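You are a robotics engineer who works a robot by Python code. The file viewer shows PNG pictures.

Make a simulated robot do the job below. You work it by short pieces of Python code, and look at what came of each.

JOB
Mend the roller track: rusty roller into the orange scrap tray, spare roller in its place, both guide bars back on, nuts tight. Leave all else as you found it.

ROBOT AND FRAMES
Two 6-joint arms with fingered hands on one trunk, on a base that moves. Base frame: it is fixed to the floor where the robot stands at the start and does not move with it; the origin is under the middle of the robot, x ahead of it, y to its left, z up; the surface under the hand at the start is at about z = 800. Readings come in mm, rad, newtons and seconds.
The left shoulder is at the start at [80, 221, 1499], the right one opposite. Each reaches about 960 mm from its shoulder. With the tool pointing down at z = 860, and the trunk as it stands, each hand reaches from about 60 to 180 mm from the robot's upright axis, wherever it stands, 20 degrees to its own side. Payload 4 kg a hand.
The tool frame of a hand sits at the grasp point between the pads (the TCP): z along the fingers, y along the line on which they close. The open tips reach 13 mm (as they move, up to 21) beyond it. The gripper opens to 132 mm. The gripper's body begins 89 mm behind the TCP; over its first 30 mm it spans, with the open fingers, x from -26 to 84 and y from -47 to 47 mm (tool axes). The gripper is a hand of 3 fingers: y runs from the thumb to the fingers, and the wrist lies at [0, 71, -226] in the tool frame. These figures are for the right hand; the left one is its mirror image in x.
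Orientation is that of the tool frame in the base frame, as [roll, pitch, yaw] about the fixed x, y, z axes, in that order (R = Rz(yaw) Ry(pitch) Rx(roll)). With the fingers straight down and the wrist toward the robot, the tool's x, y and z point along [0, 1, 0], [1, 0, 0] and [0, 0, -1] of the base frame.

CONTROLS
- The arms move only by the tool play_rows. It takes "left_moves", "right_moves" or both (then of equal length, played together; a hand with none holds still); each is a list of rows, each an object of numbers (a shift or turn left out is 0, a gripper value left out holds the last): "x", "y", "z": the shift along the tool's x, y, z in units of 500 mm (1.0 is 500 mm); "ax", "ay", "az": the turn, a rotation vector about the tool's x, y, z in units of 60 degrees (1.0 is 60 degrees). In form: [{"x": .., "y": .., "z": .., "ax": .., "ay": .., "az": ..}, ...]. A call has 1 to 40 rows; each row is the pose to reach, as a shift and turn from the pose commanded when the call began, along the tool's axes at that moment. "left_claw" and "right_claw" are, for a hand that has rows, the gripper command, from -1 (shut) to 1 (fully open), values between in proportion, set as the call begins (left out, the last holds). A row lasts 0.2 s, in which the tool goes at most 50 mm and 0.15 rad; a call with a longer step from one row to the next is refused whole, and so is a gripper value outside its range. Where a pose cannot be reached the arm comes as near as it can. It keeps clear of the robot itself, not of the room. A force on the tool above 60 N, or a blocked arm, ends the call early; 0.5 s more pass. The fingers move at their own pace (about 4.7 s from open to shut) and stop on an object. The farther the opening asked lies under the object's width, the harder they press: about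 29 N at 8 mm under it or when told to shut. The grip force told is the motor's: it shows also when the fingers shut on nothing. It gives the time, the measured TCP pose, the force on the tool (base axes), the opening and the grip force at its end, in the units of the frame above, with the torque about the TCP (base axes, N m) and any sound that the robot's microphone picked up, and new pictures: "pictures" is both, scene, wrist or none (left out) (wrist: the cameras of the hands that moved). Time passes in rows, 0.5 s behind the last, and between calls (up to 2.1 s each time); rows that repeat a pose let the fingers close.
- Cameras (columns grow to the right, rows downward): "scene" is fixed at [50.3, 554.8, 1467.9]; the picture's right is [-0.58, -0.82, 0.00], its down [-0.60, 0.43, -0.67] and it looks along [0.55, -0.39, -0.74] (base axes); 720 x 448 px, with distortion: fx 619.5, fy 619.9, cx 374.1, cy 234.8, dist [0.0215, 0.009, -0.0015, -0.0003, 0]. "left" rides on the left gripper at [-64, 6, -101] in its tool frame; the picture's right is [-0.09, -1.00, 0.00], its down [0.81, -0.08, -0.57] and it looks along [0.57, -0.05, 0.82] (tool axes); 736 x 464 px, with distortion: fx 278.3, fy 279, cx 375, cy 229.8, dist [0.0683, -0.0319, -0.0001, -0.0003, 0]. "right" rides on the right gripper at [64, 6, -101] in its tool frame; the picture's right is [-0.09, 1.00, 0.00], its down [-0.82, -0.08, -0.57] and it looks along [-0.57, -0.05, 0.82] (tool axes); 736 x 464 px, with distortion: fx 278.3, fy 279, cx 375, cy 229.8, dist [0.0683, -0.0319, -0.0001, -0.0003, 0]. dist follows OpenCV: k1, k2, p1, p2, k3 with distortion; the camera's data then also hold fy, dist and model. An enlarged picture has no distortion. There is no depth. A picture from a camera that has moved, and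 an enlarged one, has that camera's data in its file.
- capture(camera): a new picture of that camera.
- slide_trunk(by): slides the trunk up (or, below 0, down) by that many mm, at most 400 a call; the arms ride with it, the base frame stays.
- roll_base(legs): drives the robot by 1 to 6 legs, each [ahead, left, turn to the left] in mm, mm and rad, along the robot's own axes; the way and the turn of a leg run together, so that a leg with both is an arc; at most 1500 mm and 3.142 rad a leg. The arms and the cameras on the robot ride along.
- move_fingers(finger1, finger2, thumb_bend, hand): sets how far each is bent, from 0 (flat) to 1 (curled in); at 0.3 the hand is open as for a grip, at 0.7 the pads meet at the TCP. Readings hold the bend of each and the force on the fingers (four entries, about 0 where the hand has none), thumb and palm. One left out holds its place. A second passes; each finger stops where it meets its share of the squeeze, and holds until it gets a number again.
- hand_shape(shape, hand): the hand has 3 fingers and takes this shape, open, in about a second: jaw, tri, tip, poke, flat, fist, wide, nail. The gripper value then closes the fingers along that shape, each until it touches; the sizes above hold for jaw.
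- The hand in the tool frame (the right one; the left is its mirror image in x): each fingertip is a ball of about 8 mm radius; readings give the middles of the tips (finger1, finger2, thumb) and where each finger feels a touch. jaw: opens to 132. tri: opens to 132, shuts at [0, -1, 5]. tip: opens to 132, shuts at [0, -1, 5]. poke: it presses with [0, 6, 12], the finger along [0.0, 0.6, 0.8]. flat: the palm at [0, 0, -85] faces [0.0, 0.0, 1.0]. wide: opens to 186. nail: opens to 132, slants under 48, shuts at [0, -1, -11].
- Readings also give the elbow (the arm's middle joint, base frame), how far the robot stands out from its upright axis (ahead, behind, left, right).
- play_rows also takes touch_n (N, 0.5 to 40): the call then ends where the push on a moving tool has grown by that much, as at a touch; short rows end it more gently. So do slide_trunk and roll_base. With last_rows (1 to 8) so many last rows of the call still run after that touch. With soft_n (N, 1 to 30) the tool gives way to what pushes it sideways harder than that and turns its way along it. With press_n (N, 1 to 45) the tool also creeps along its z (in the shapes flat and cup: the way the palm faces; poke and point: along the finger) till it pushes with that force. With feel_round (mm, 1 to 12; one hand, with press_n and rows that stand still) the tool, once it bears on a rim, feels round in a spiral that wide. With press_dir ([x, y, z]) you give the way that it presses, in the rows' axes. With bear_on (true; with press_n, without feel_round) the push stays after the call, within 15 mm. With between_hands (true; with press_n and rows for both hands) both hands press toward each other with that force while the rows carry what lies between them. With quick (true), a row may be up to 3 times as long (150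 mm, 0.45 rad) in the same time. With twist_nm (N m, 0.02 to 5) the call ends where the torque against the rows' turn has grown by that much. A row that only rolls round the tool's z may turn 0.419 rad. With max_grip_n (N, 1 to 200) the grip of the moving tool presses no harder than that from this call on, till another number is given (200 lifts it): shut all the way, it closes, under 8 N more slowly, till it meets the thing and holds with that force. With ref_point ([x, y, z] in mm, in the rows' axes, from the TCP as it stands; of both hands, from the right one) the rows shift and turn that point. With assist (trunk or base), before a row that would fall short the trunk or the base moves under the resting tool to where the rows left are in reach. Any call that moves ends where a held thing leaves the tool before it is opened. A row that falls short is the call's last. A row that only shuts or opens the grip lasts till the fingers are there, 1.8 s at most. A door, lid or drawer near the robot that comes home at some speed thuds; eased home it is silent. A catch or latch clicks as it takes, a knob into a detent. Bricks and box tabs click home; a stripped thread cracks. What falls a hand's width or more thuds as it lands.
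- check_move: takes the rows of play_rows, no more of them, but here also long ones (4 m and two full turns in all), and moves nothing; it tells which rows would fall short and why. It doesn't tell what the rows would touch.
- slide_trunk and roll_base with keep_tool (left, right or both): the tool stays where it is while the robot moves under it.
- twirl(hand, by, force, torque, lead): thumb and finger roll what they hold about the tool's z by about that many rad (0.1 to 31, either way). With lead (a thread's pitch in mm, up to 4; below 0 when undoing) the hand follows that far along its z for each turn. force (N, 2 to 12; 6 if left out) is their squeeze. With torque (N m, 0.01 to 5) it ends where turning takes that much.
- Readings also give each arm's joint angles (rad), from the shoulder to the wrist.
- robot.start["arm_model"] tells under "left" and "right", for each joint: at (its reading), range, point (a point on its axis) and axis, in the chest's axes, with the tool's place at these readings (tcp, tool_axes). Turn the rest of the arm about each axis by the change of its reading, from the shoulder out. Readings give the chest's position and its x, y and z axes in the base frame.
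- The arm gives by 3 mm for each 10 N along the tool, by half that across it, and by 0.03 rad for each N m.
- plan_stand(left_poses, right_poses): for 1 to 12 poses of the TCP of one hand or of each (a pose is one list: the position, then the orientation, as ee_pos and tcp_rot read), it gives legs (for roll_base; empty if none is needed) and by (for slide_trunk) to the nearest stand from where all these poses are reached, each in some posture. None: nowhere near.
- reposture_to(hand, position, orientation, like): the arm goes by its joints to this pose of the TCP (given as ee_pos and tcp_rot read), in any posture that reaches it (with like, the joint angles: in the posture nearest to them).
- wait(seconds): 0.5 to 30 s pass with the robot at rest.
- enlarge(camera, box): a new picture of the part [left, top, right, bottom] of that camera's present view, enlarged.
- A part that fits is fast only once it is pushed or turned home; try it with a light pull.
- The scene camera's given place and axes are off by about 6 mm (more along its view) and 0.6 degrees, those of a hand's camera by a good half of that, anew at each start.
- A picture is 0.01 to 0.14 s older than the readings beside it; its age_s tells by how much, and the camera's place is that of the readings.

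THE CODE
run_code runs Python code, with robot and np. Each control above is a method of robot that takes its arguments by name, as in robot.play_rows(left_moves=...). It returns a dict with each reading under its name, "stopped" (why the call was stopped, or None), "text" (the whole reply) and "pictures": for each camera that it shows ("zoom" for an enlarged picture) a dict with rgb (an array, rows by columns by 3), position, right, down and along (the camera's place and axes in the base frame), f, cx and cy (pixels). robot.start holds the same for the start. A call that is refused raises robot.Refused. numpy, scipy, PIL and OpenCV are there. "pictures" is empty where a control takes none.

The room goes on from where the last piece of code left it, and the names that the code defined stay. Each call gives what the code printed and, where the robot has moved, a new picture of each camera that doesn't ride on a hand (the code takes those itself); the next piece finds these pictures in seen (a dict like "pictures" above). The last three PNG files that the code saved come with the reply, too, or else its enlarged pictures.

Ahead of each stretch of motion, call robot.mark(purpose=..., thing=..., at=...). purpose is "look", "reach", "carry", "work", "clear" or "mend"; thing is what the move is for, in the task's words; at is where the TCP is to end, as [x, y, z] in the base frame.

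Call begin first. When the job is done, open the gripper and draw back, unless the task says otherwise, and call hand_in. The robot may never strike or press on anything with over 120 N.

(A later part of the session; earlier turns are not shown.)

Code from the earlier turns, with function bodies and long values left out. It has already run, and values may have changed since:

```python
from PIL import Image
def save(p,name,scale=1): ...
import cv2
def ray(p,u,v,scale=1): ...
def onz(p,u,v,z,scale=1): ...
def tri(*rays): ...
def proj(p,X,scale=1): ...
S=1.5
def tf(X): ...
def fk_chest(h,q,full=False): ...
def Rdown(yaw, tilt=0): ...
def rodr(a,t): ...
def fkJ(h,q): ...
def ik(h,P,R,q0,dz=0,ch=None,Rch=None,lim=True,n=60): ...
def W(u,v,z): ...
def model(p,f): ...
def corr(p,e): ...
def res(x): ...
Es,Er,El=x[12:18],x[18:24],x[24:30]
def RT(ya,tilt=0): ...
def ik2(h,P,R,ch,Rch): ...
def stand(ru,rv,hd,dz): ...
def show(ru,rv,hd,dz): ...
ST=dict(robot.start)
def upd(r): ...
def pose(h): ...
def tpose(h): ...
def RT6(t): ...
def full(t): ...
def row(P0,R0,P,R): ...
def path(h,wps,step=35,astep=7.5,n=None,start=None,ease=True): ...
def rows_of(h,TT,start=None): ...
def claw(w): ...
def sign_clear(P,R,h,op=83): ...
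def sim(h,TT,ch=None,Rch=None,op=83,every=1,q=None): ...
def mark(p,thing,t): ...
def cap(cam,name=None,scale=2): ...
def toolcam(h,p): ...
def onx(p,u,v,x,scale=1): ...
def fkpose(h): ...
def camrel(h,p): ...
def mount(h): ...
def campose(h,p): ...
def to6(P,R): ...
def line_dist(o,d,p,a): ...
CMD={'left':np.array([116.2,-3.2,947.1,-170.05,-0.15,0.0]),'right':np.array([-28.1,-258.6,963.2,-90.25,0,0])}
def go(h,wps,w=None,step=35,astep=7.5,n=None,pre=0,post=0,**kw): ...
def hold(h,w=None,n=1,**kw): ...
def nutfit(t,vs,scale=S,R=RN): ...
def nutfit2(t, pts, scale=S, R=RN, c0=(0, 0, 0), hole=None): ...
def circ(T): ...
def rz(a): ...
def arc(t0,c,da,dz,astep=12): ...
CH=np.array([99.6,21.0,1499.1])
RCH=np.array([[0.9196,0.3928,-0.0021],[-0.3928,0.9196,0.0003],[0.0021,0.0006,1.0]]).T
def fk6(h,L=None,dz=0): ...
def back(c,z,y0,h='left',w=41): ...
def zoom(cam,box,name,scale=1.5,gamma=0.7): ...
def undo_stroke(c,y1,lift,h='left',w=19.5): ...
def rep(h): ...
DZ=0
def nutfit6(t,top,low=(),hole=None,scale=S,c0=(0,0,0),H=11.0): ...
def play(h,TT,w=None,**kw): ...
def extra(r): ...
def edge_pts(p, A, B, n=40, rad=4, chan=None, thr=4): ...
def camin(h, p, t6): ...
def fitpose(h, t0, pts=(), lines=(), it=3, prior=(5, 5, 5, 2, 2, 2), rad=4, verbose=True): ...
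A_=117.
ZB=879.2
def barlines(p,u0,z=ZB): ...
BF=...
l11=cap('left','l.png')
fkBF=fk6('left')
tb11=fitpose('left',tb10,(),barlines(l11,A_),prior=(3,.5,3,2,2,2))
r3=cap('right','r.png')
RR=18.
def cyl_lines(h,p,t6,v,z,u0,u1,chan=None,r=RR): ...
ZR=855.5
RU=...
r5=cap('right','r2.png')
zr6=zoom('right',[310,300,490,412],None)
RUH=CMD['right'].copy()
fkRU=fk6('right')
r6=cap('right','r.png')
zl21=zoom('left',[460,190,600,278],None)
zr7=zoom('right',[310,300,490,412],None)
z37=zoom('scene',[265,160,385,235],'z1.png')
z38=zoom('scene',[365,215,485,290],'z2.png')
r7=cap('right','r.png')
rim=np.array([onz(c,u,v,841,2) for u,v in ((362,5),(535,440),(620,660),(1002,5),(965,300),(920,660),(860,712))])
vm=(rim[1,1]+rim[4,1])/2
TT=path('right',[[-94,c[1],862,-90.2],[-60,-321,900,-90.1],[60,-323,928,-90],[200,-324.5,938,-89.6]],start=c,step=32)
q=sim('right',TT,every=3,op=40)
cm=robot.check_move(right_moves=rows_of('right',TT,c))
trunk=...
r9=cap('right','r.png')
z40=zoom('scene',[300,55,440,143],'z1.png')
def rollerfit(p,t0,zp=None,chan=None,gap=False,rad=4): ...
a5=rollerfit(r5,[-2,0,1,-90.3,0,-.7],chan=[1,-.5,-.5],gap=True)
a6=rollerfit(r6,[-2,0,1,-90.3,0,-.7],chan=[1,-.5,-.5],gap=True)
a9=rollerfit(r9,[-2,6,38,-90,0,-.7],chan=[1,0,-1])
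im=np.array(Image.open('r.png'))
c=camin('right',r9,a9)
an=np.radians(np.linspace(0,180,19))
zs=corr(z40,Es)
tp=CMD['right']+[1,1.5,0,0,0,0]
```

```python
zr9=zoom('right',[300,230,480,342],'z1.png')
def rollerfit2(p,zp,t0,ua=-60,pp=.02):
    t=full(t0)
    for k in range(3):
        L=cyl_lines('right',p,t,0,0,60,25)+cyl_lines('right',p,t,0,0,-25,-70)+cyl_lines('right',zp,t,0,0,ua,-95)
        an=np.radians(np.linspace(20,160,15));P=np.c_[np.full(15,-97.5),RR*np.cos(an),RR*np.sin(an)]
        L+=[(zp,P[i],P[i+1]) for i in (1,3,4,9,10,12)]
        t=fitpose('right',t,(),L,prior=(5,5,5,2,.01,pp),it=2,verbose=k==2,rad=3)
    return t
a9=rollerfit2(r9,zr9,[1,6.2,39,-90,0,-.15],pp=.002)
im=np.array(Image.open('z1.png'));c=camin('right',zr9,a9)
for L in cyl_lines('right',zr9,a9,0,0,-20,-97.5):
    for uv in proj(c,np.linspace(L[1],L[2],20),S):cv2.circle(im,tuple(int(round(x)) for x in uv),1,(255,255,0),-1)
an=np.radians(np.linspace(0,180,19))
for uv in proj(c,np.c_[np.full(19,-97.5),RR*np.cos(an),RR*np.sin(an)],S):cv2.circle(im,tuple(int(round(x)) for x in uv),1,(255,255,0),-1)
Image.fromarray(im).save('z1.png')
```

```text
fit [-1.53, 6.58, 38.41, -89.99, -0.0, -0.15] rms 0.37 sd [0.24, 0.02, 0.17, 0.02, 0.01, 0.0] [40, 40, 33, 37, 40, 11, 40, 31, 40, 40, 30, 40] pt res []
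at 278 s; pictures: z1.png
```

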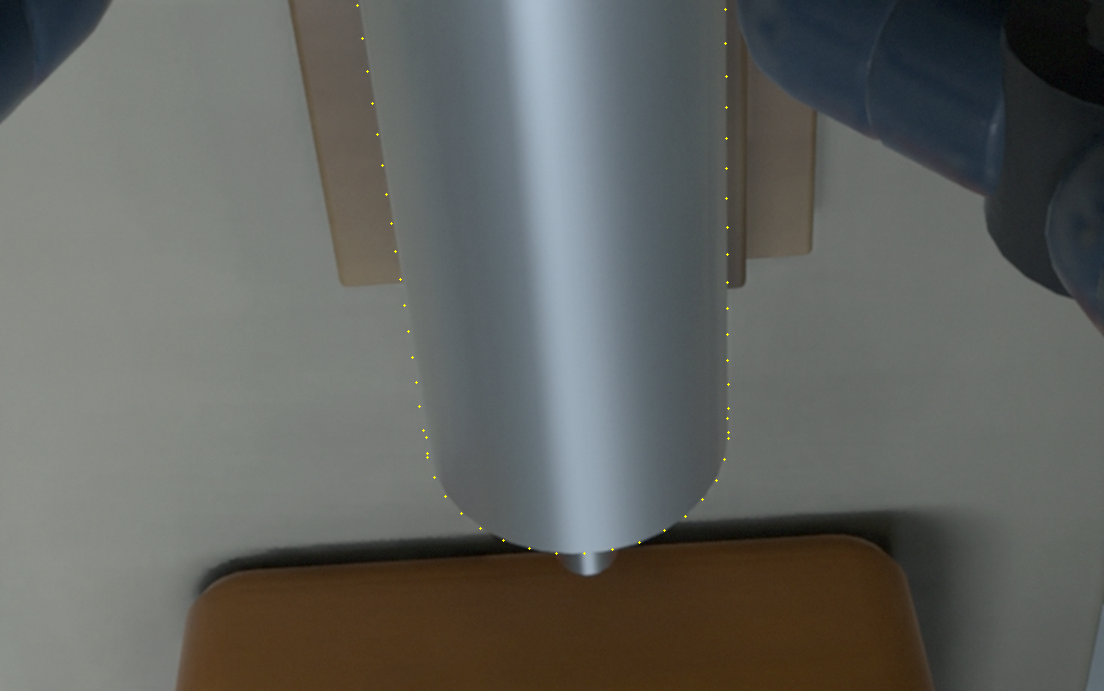

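```python
SP=CMD['right']+[1.2,-6.7,-35.6,0,0,0]
r=go('right',[SP+[0,0,26,0,0,0],SP],step=5,touch_n=4,ease=False)
r10=cap('right','r.png');zr10=zoom('right',[310,300,490,412],'z1.png')
a10=rollerfit2(r10,zr10,[0,0,2.8,-90,0,-.15],pp=.002)
print('ref');a5=rollerfit2(r5,zr6,a5,pp=.002);a6=rollerfit2(r6,zr7,a6,pp=1)
```

```text
right t=280.2 pose [201.5, -328.9, 833.6, -89.6, 0.1, 0.0] F [-0.3, -0.8, 0.8] M [-0.02, -0.02, -0.01] w 43.7 g 0.1 fk [199.1, -330.1, 835.1, -89.6, 0.1, -0.2]
fit [0.17, -0.19, 3.6, -90.01, 0.0, -0.15] rms 0.52 sd [0.22, 0.02, 0.11, 0.02, 0.01, 0.0] [40, 40, 37, 40, 40, 13, 40, 40, 40, 40, 40, 40] pt res []
ref
fit [0.22, 0.01, 1.16, -90.07, 0.0, -0.13] rms 0.4 sd [0.2, 0.02, 0.1, 0.02, 0.01, 0.0] [40, 40, 40, 40, 40, 40, 38, 40, 40, 40, 40, 38] pt res []
fit [1.64, -0.04, 1.29, -90.06, 0.0, 0.09] rms 0.35 sd [0.36, 0.02, 0.1, 0.02, 0.01, 0.1] [40, 39, 40, 40, 40, 40, 40, 39, 40, 40, 39, 40] pt res []
at 280 s; pictures: scene, r.png, z1.png
```

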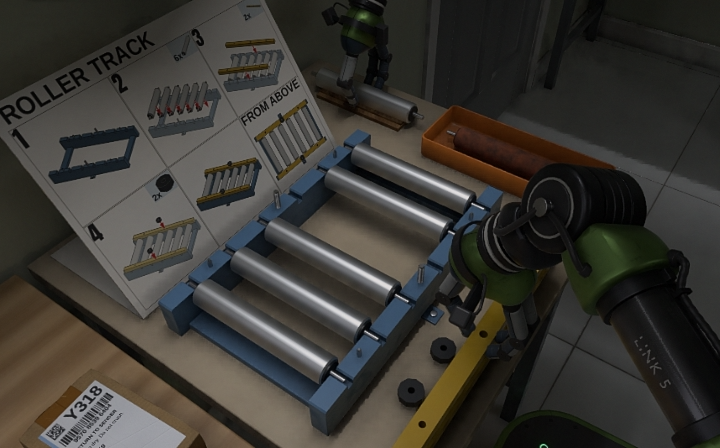

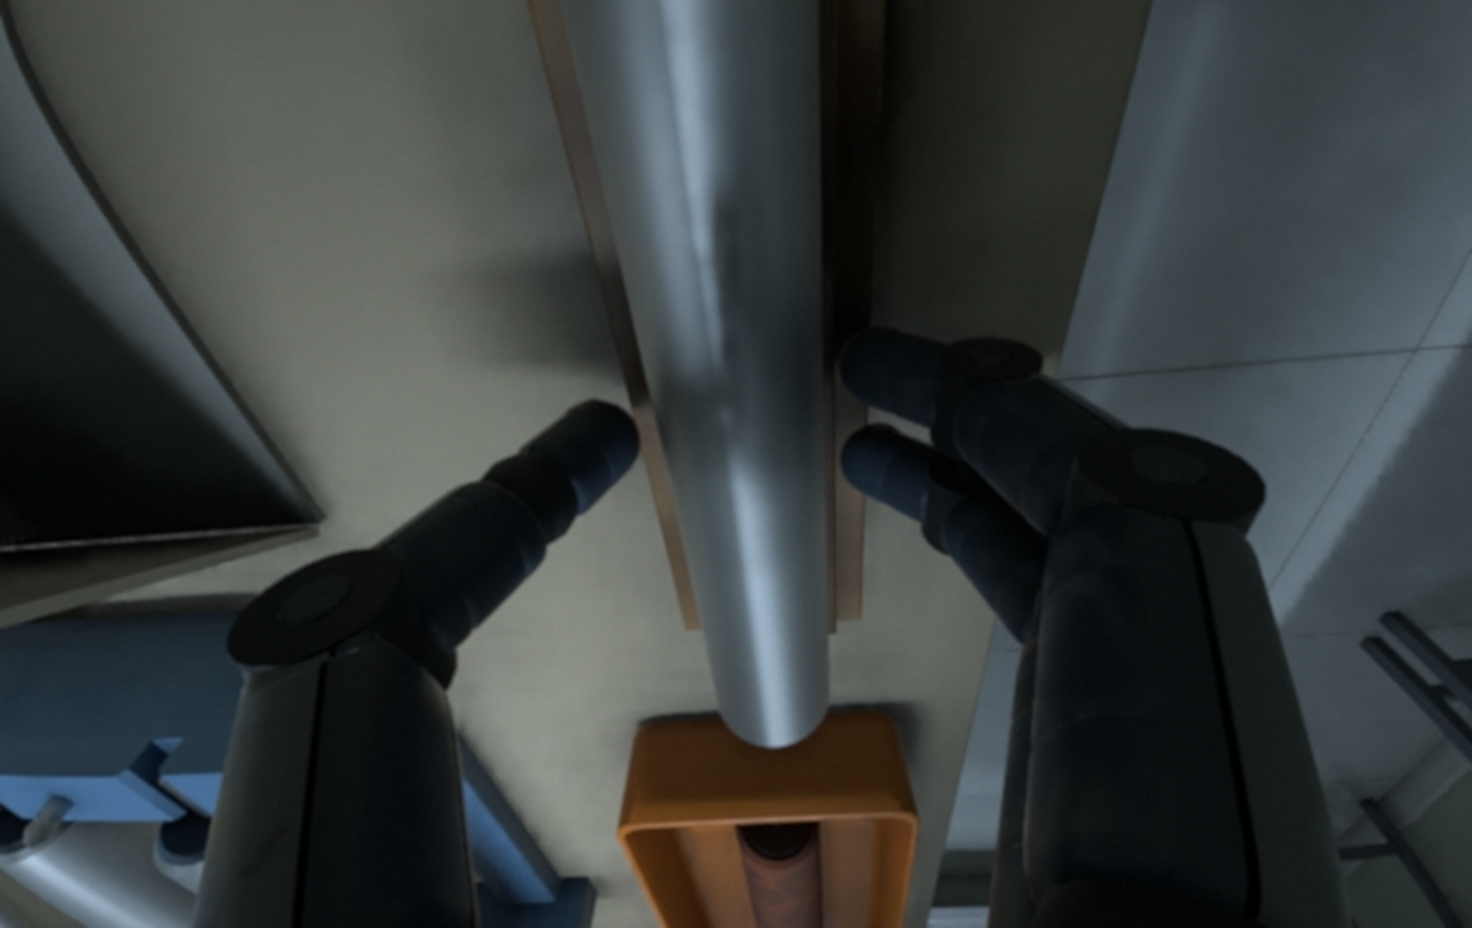

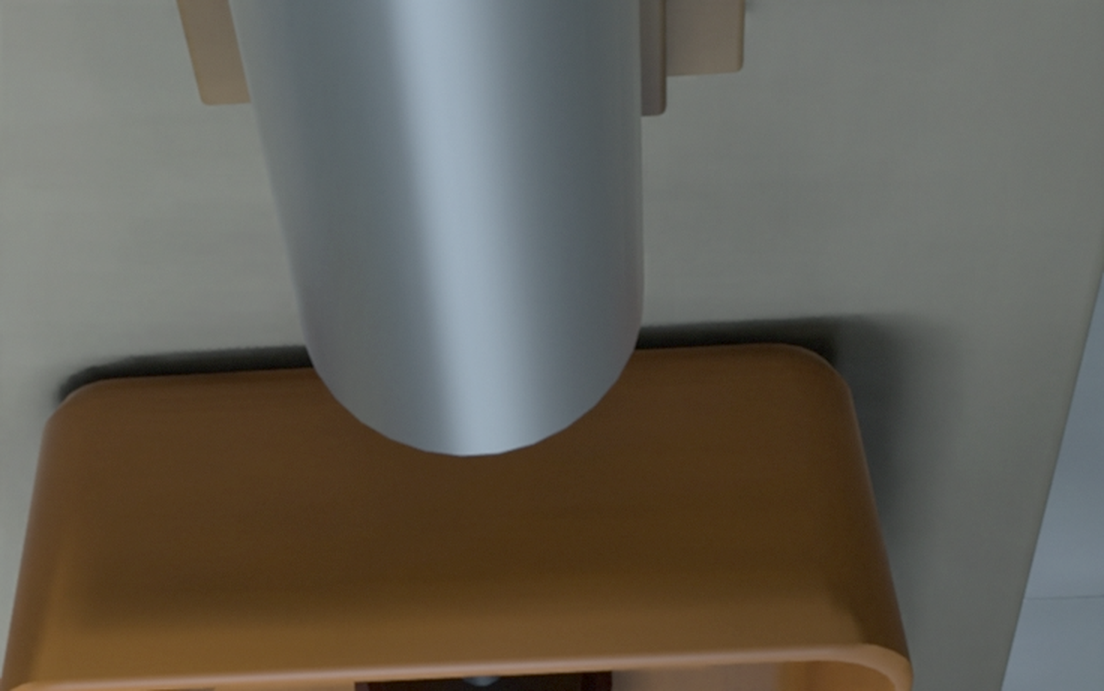

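```python
SP[2]-=1.2
play('right',[SP]*4,w=24);print(ST['right_fingertips'],ST['right_finger forces'],ST.get('right_touch'))
mark('carry','spare roller',RU)
if 30<ST['right_gripper_width']<36:
    r=trunk(70)
    r11=cap('right');zr11=zoom('right',[310,300,490,412],None);a11=rollerfit2(r11,zr11,[0,0,1.8,-90,0,-.15],pp=1)
    if abs(a11[5])<1.5 and abs(a11[2]-2)<3 and ST['right_wrist_force'][2]<-1.2:
        TT=path('right',[[120,-328,910,-89.6],[40,-290,912,-89.7],[5,-170,912,-89.8],[1.8,-50,909,-89.8],[1.8,-33.2,896,-89.8],RUH],start=CMD['right'],step=30)
        print(TT[:,:3].T)
        play('right',TT)
r12=cap('right','r.png');zl22=zoom('left',[460,190,600,278],None);zr12=zoom('right',[310,300,490,412],None)
z41=zoom('scene',[265,160,385,235],'z1.png');z42=zoom('scene',[365,215,485,290],'z2.png')
a12=rollerfit2(r12,zr12,a11,pp=1);print(fkRU)
```

```text
>> left_mean force [-0.03, -0.15, -1.52]
  >> right_mean force [0.07, 0.12, 0.15]
right t=282.3 pose [202.7, -329.8, 832.2, -89.6, 0.1, 0.0] F [0.6, 0.1, -2.1] M [-0.03, -0.03, 0.03] w 33.1 g 29.1 fk [199.2, -330.1, 834.9, -89.7, 0.1, -0.3]
[[12.2, 23.8, 5.3], [-12.0, 24.6, 5.0], [0.2, -22.1, 2.5]] [14.2, 13.7, 0.0, 0.0, 27.6, 0.0] [[11.4, 18.8, 5.7], [-11.3, 18.9, 4.4], [-0.3, -17.3, 3.4]]
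trunk 70.0 None [99.7, 21.8, 1499.5]
left t=283.8 pose [-223.1, 42.4, 948.0, -180.2, 3.4, 0.0] F [0.1, 0.7, -1.2] M [0.02, -0.02, -0.02] w 20.9 g 28.9 fk [-227.7, 39.9, 948.7, -180.2, 3.2, 0.0]
right t=283.8 pose [201.5, -329.3, 903.5, -89.9, 0.1, 0.0] F [-0.2, 0.2, -2.2] M [-0.04, 0.04, -0.01] w 33.2 g 29.4 fk [197.8, -329.8, 904.8, -89.7, 0.0, -0.1]
fit [1.89, 0.27, 2.22, -89.99, 0.0, 0.66] rms 0.41 sd [0.36, 0.02, 0.1, 0.02, 0.01, 0.09] [38, 40, 40, 40, 40, 40, 40, 40, 40, 40, 40, 40] pt res []
[[ 187.   158.6  130.   101.7   74.8   50.3   32.4   21.2   13.2    7.7    4.9    3.7    2.7    2.1    1.8    1.8    1.8]
 [-331.1 -330.3 -328.7 -324.8 -314.8 -300.1 -278.  -251.6 -224.  -195.9 -167.4 -138.7 -110.   -81.3  -52.7  -33.2  -33.2]
 [ 903.2  906.9  909.5  910.7  911.4  911.9  912.   912.   912.   912.   912.   911.9  911.5  910.6  909.2  892.5  881. ]]
right t=288.4 pose [2.5, -30.6, 882.1, -89.9, 0.3, 0.0] F [-0.7, -0.4, -3.1] M [0.02, -0.02, -0.02] w 32.4 g 29.3 fk [-0.5, -32.0, 883.6, -89.7, 0.1, -0.2]
fit [1.19, -0.51, 2.21, -90.05, 0.0, 0.78] rms 0.34 sd [0.36, 0.02, 0.1, 0.02, 0.01, 0.1] [28, 38, 40, 40, 40, 38, 40, 37, 40, 40, 36, 40] pt res []
[ -0.5 -35.  882.3 -89.7  -0.1  -0.2]
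at 288 s; pictures: scene, r.png, z1.png, z2.png
```

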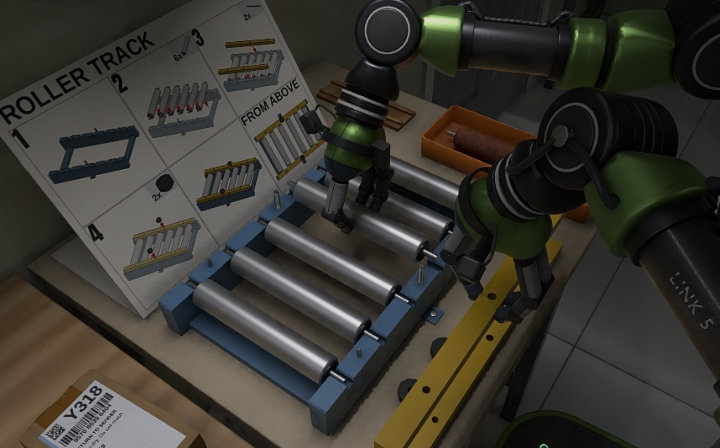

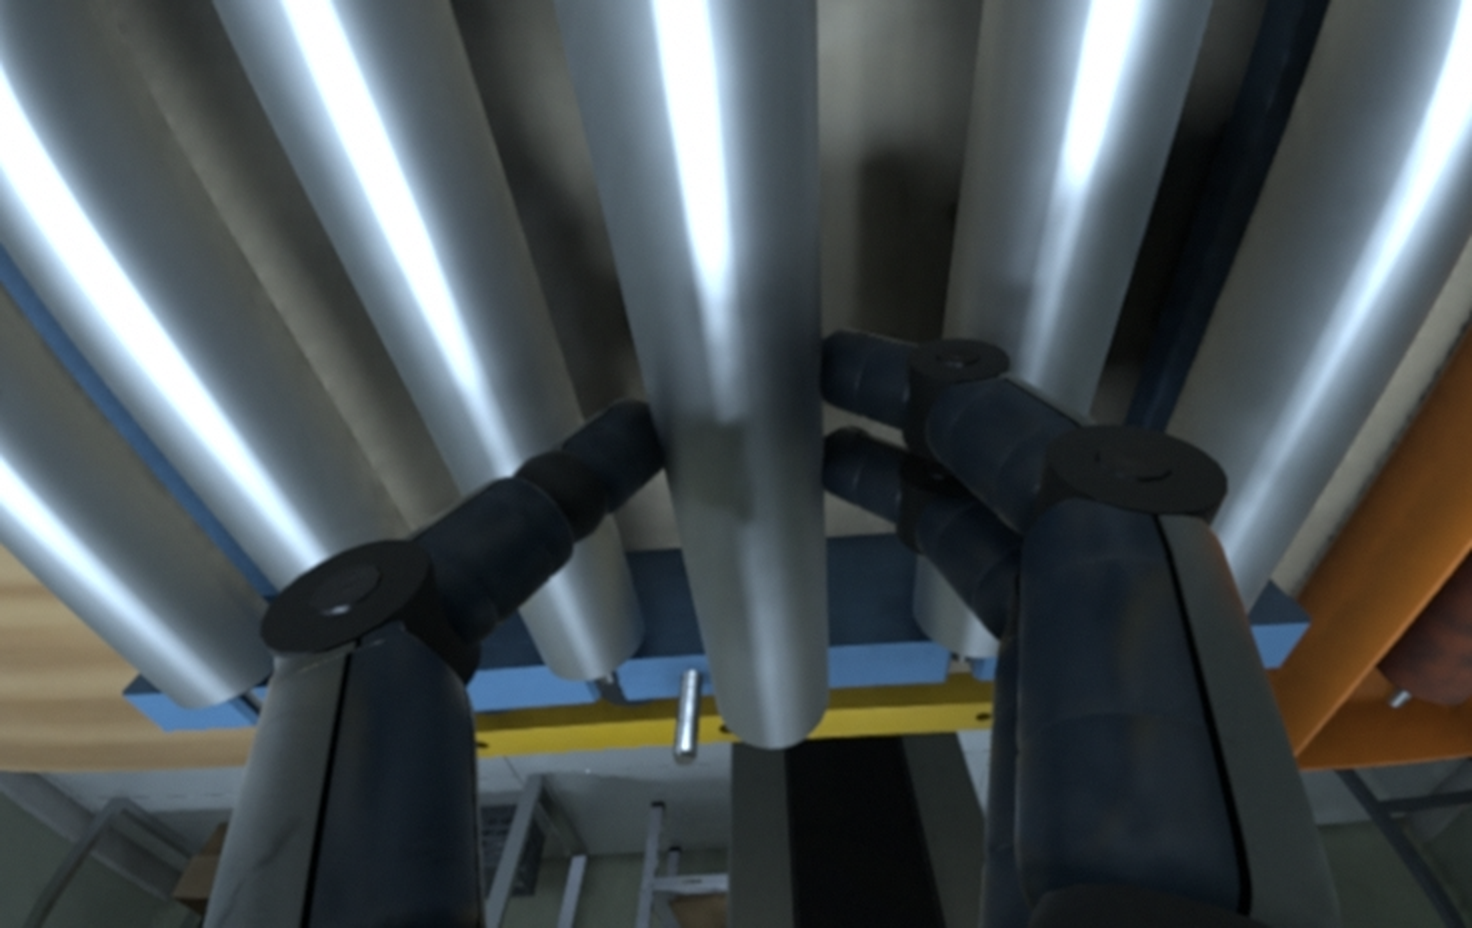

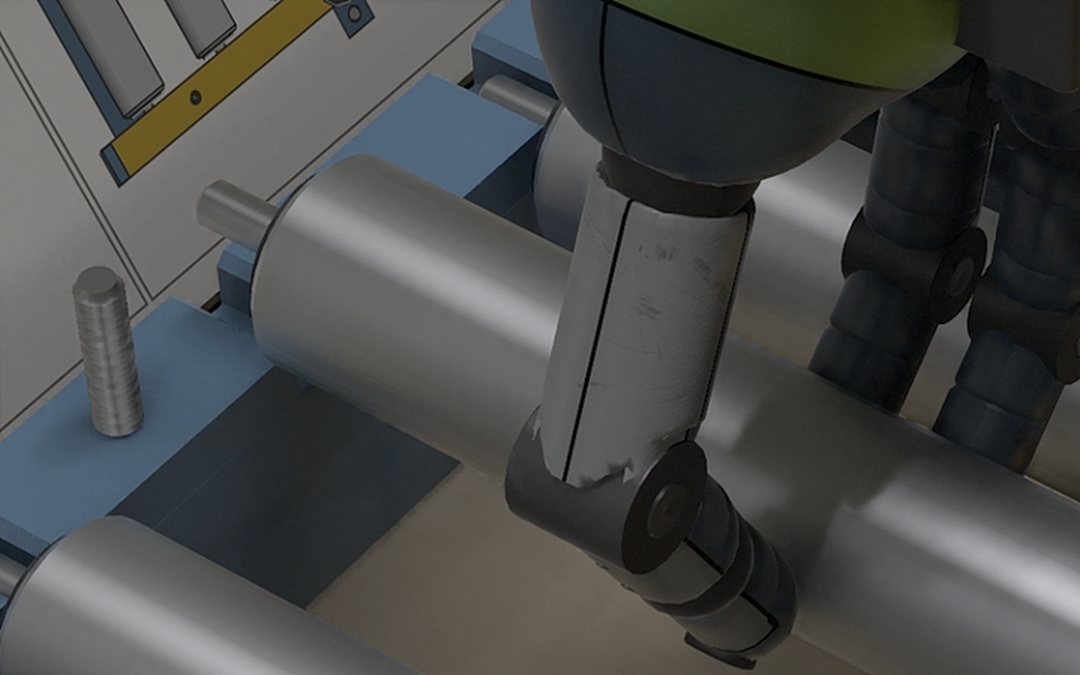

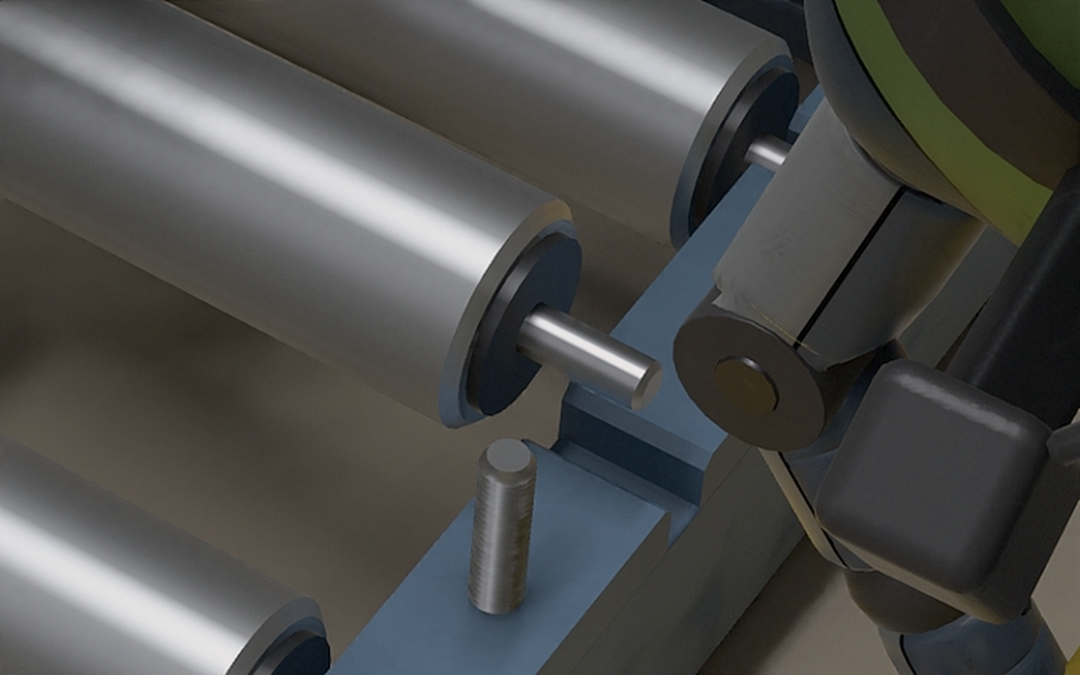

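```python
def jac(p,X):
    p=corr(p,Es);return np.array([(proj(p,W(*(np.array(X)+d)),S)-proj(p,W(*X),S))[0] for d in np.eye(3)]).T
Jf=jac(z41,[122,-33,880]);Jn=jac(z42,[-122,-33,880]);print(Jf,Jn)
for dv in (2.3,2.8,3.3):
    print(dv,np.linalg.solve(Jf[:,[0,2]],np.array([-16,2])-Jf[:,1]*dv),np.linalg.solve(Jn[:,[0,2]],np.array([-11,20])-Jn[:,1]*dv))
a=Image.fromarray(np.hstack([np.asarray(zl21['rgb']),np.asarray(zl22['rgb'])]).astype(np.uint8));a.save('z1.png')
print('rusty lifted',tf(onz(corr(z38,Es),659,364,ZR+26,S)),tf(onz(corr(z37,Es),226,201,ZR+26,S)))
```

```text
[[-4.9 -4.1 -0.6]
 [-2.4  3.5 -4.7]] [[-6.1 -3.6  0.6]
 [-3.1  4.4 -4.7]]
2.3 [1.3 0.6] [ 0.2 -2.2]
2.8 [0.8 1.3] [-0.  -1.6]
3.3 [0.3 1.9] [-0.3 -1. ]
rusty lifted [-121.3  -33.9  881.5] [120.1 -32.8 881.5]
at 288 s; pictures: z1.png
```

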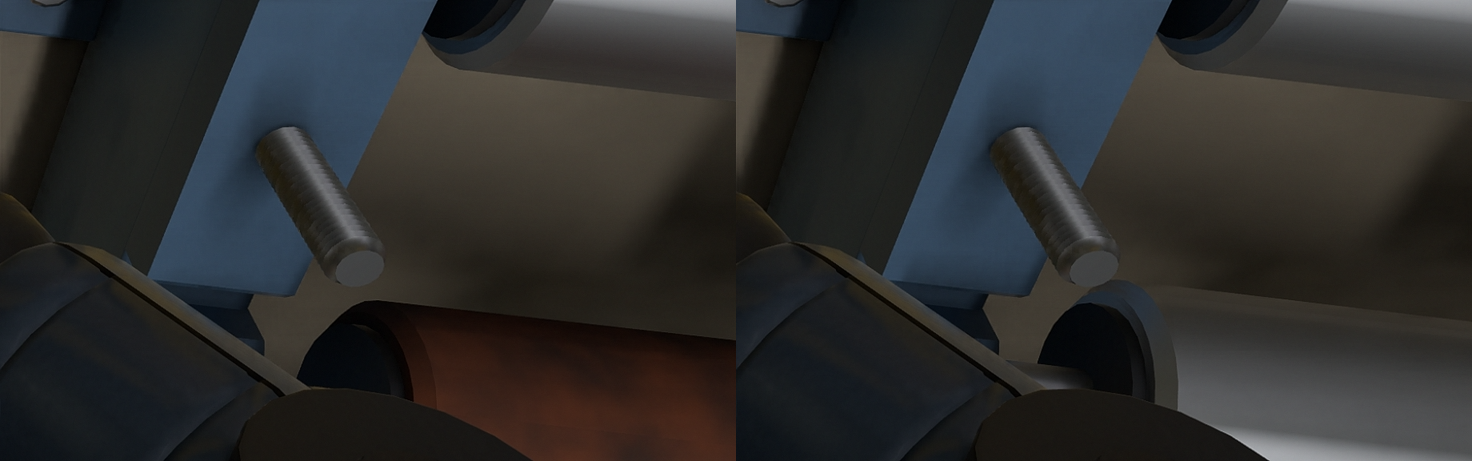

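```python
r=go('right',[[1.6,-35.8,877,-89.8,0,0.65],[1.6,-35.6,868,-89.8,0,0.7],[1.6,-35.5,851,-89.8,0,0.7]],step=2.6,astep=0.5,touch_n=4.5,ease=False)
z43=zoom('scene',[265,160,385,235],'z1.png');z44=zoom('scene',[365,235,485,310],'z2.png');zl23=zoom('left',[460,190,600,278],'z3.png')
```

```text
STOPPED stopped in row 14 (right hand): the force on the tool changed by as much as was asked; the commanded pose now lies on the row's line, as far along as the tool got
CMD [  1.6 -35.5 855.2 -89.8   0.    0.7]
right t=291.9 pose [2.9, -33.3, 857.0, -89.7, 0.2, 0.7] F [-0.5, -0.4, -2.3] M [-0.0, -0.04, -0.03] w 32.5 g 28.6 fk [-0.9, -34.8, 857.4, -89.6, 0.1, 0.6]
at 292 s; pictures: scene, z1.png, z2.png, z3.png
```

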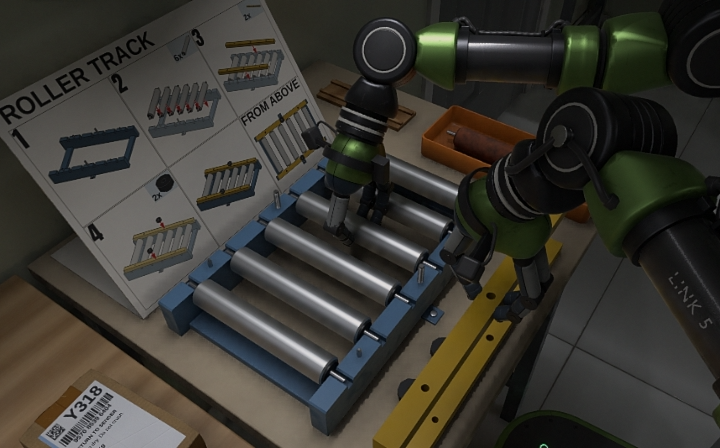

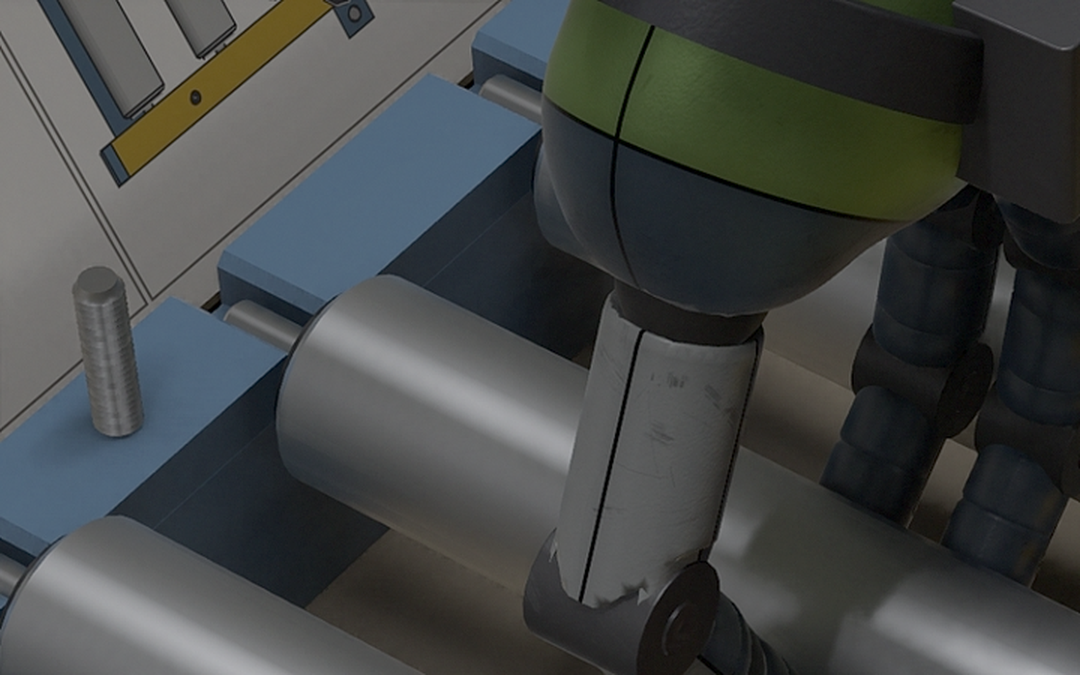

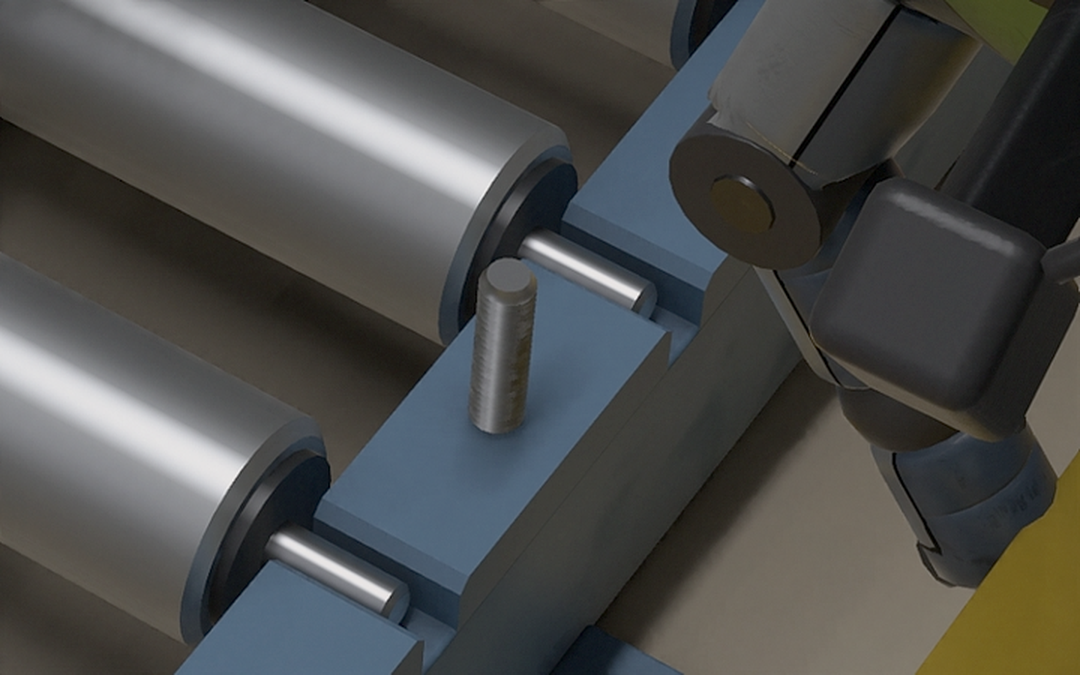

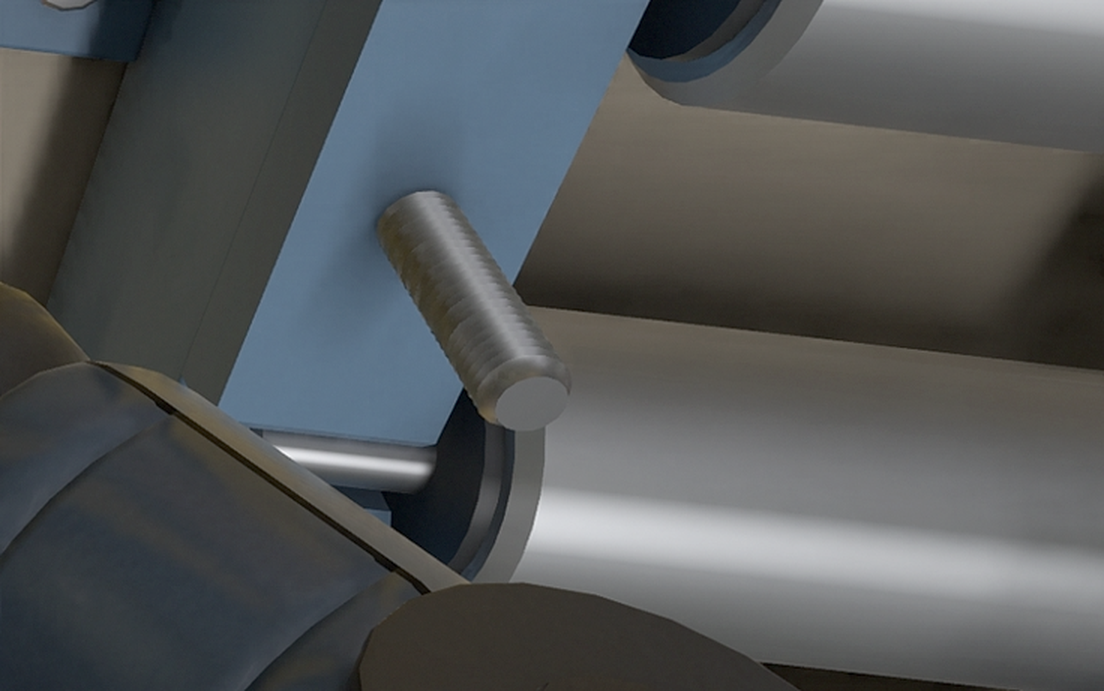

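```python
c=CMD['right'].copy()
RH=[-20,-295,955,-90,0,0]
mark('clear','spare roller',RH)
TT=path('right',[[1.6,-35.5,872,-89.8,0,.5],[1.6,-37,897,-89.8,0,0.2],[-3,-90,930,-90],RH],start=c,step=30)
r=play('right',[c]*4+[c+[0,0,5,0,0,0]]+list(TT),w=43)
z43=zoom('scene',[265,160,385,235],None)
l13=cap('left')
def barfit(p,u0,t0,pc=None,pd=None):
    # centre and dowel holes found as dark blobs
    pts=[]
    for v in (0,-132):
        uv=proj(camin('left',p,t0),[u0,v,ZB])[0];im=np.asarray(p['rgb'],float)[...,0]
        R_=17 if v==0 else 9;x0,y0=int(round(uv[0]))-R_,int(round(uv[1]))-R_
        sub=cv2.resize(im[y0:y0+2*R_+1,x0:x0+2*R_+1],None,fx=6,fy=6,interpolation=cv2.INTER_CUBIC)
        bg=np.median(np.r_[sub[0],sub[-1],sub[:,0],sub[:,-1]]);m=(sub<bg*0.78).astype(np.uint8)
        cs=max(cv2.findContours(m,cv2.RETR_EXTERNAL,cv2.CHAIN_APPROX_NONE)[0],key=cv2.contourArea);e=cv2.fitEllipse(cs)
        pts.append((p,x0+(e[0][0]+.5)/6-.5,y0+(e[0][1]+.5)/6-.5,1,[u0,v,ZB]))
    return fitpose('left',t0,pts,barlines(p,u0),prior=(3,3,3,2,2,2))
print('ref');b11=barfit(l11,A_,tb11);print('now');b13=barfit(l13,A_,tb11)
if not r['stopped'] and abs(b13[5]-b11[5])<1:
    mark('carry','far guide bar',BF)
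    BFH=BF+[0,0,35,0,0,0]
    go('left',[[40,8,938,-180.1,3.3],[110,-1,924,-180.1,3.3],BFH],step=32)
    l14=cap('left','l.png');b14=barfit(l14,A_,b13);print(fkBF)
    z45=zoom('scene',[140,225,260,325],'z1.png');z46=zoom('scene',[215,155,335,230],'z2.png');z47=zoom('scene',[310,85,440,175],None)
```

```text
right t=296.4 pose [-21.1, -293.7, 956.7, -90.1, -0.2, -0.2] F [-0.1, -0.1, -1.3] M [0.01, 0.01, 0.0] w 43.8 g 0.1 fk [-23.4, -295.0, 956.8, -90.1, -0.2, -0.3]
ref
fit [118.23, 1.18, 875.68, -179.84, 5.38, -0.14] rms 0.15 sd [0.04, 0.17, 0.17, 0.02, 0.74, 0.04] [40, 40, 40, 40, 40] pt res [-0.0, 0.0, -0.0, -0.0]
now
fit [116.66, 1.22, 875.94, -179.77, 1.72, -1.2] rms 0.24 sd [0.03, 0.17, 0.14, 0.02, 0.81, 0.04] [40, 40, 40, 40, 40] pt res [-0.0, -0.0, -0.0, -0.0]
at 296 s; pictures: scene, 274_zoom.png
```

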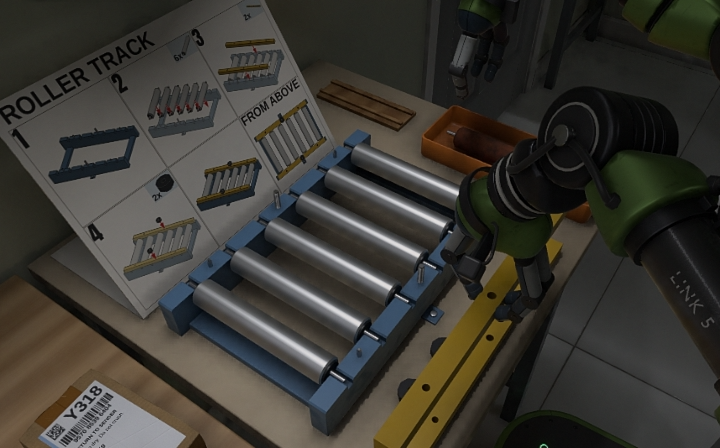

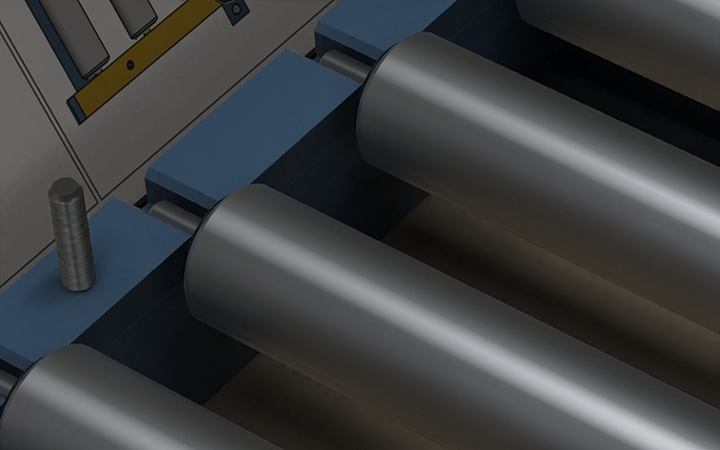

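```python
OFFL=np.array([0.2,1.9,2.2,0.43,-0.25,0.15])
BF2=b13-OFFL;print(BF2)
mark('carry','far guide bar',BF2)
BFH=BF2+[0,0,35,0,0,0]
go('left',[[40,8,938,*BF2[3:]],[109,-0.5,924,*BF2[3:]],BFH],step=32)
l14=cap('left','l.png');b14=barfit(l14,A_,b13);print(fkBF)
z45=zoom('scene',[140,225,260,325],'z1.png');z46=zoom('scene',[215,155,335,230],'z2.png');z47=zoom('scene',[310,85,440,175],None)
```

```text
[ 116.5   -0.7  873.7 -180.2    2.    -1.3]
left t=299.5 pose [118.6, 1.9, 906.5, -180.3, 1.9, -1.4] F [-0.0, 0.2, -0.6] M [-0.05, 0.01, 0.0] w 20.7 g 29.2 fk [114.6, 0.9, 909.0, -180.2, 1.6, -1.2]
fit [116.76, 1.28, 876.0, -179.95, 1.68, -0.91] rms 0.2 sd [0.03, 0.17, 0.14, 0.02, 0.76, 0.04] [40, 40, 40, 40, 40] pt res [-0.1, -0.0, 0.0, 0.0]
[ 114.7   -1.8  909.4 -180.2    3.1    0. ]
at 299 s; pictures: scene, l.png, z1.png, z2.png
```

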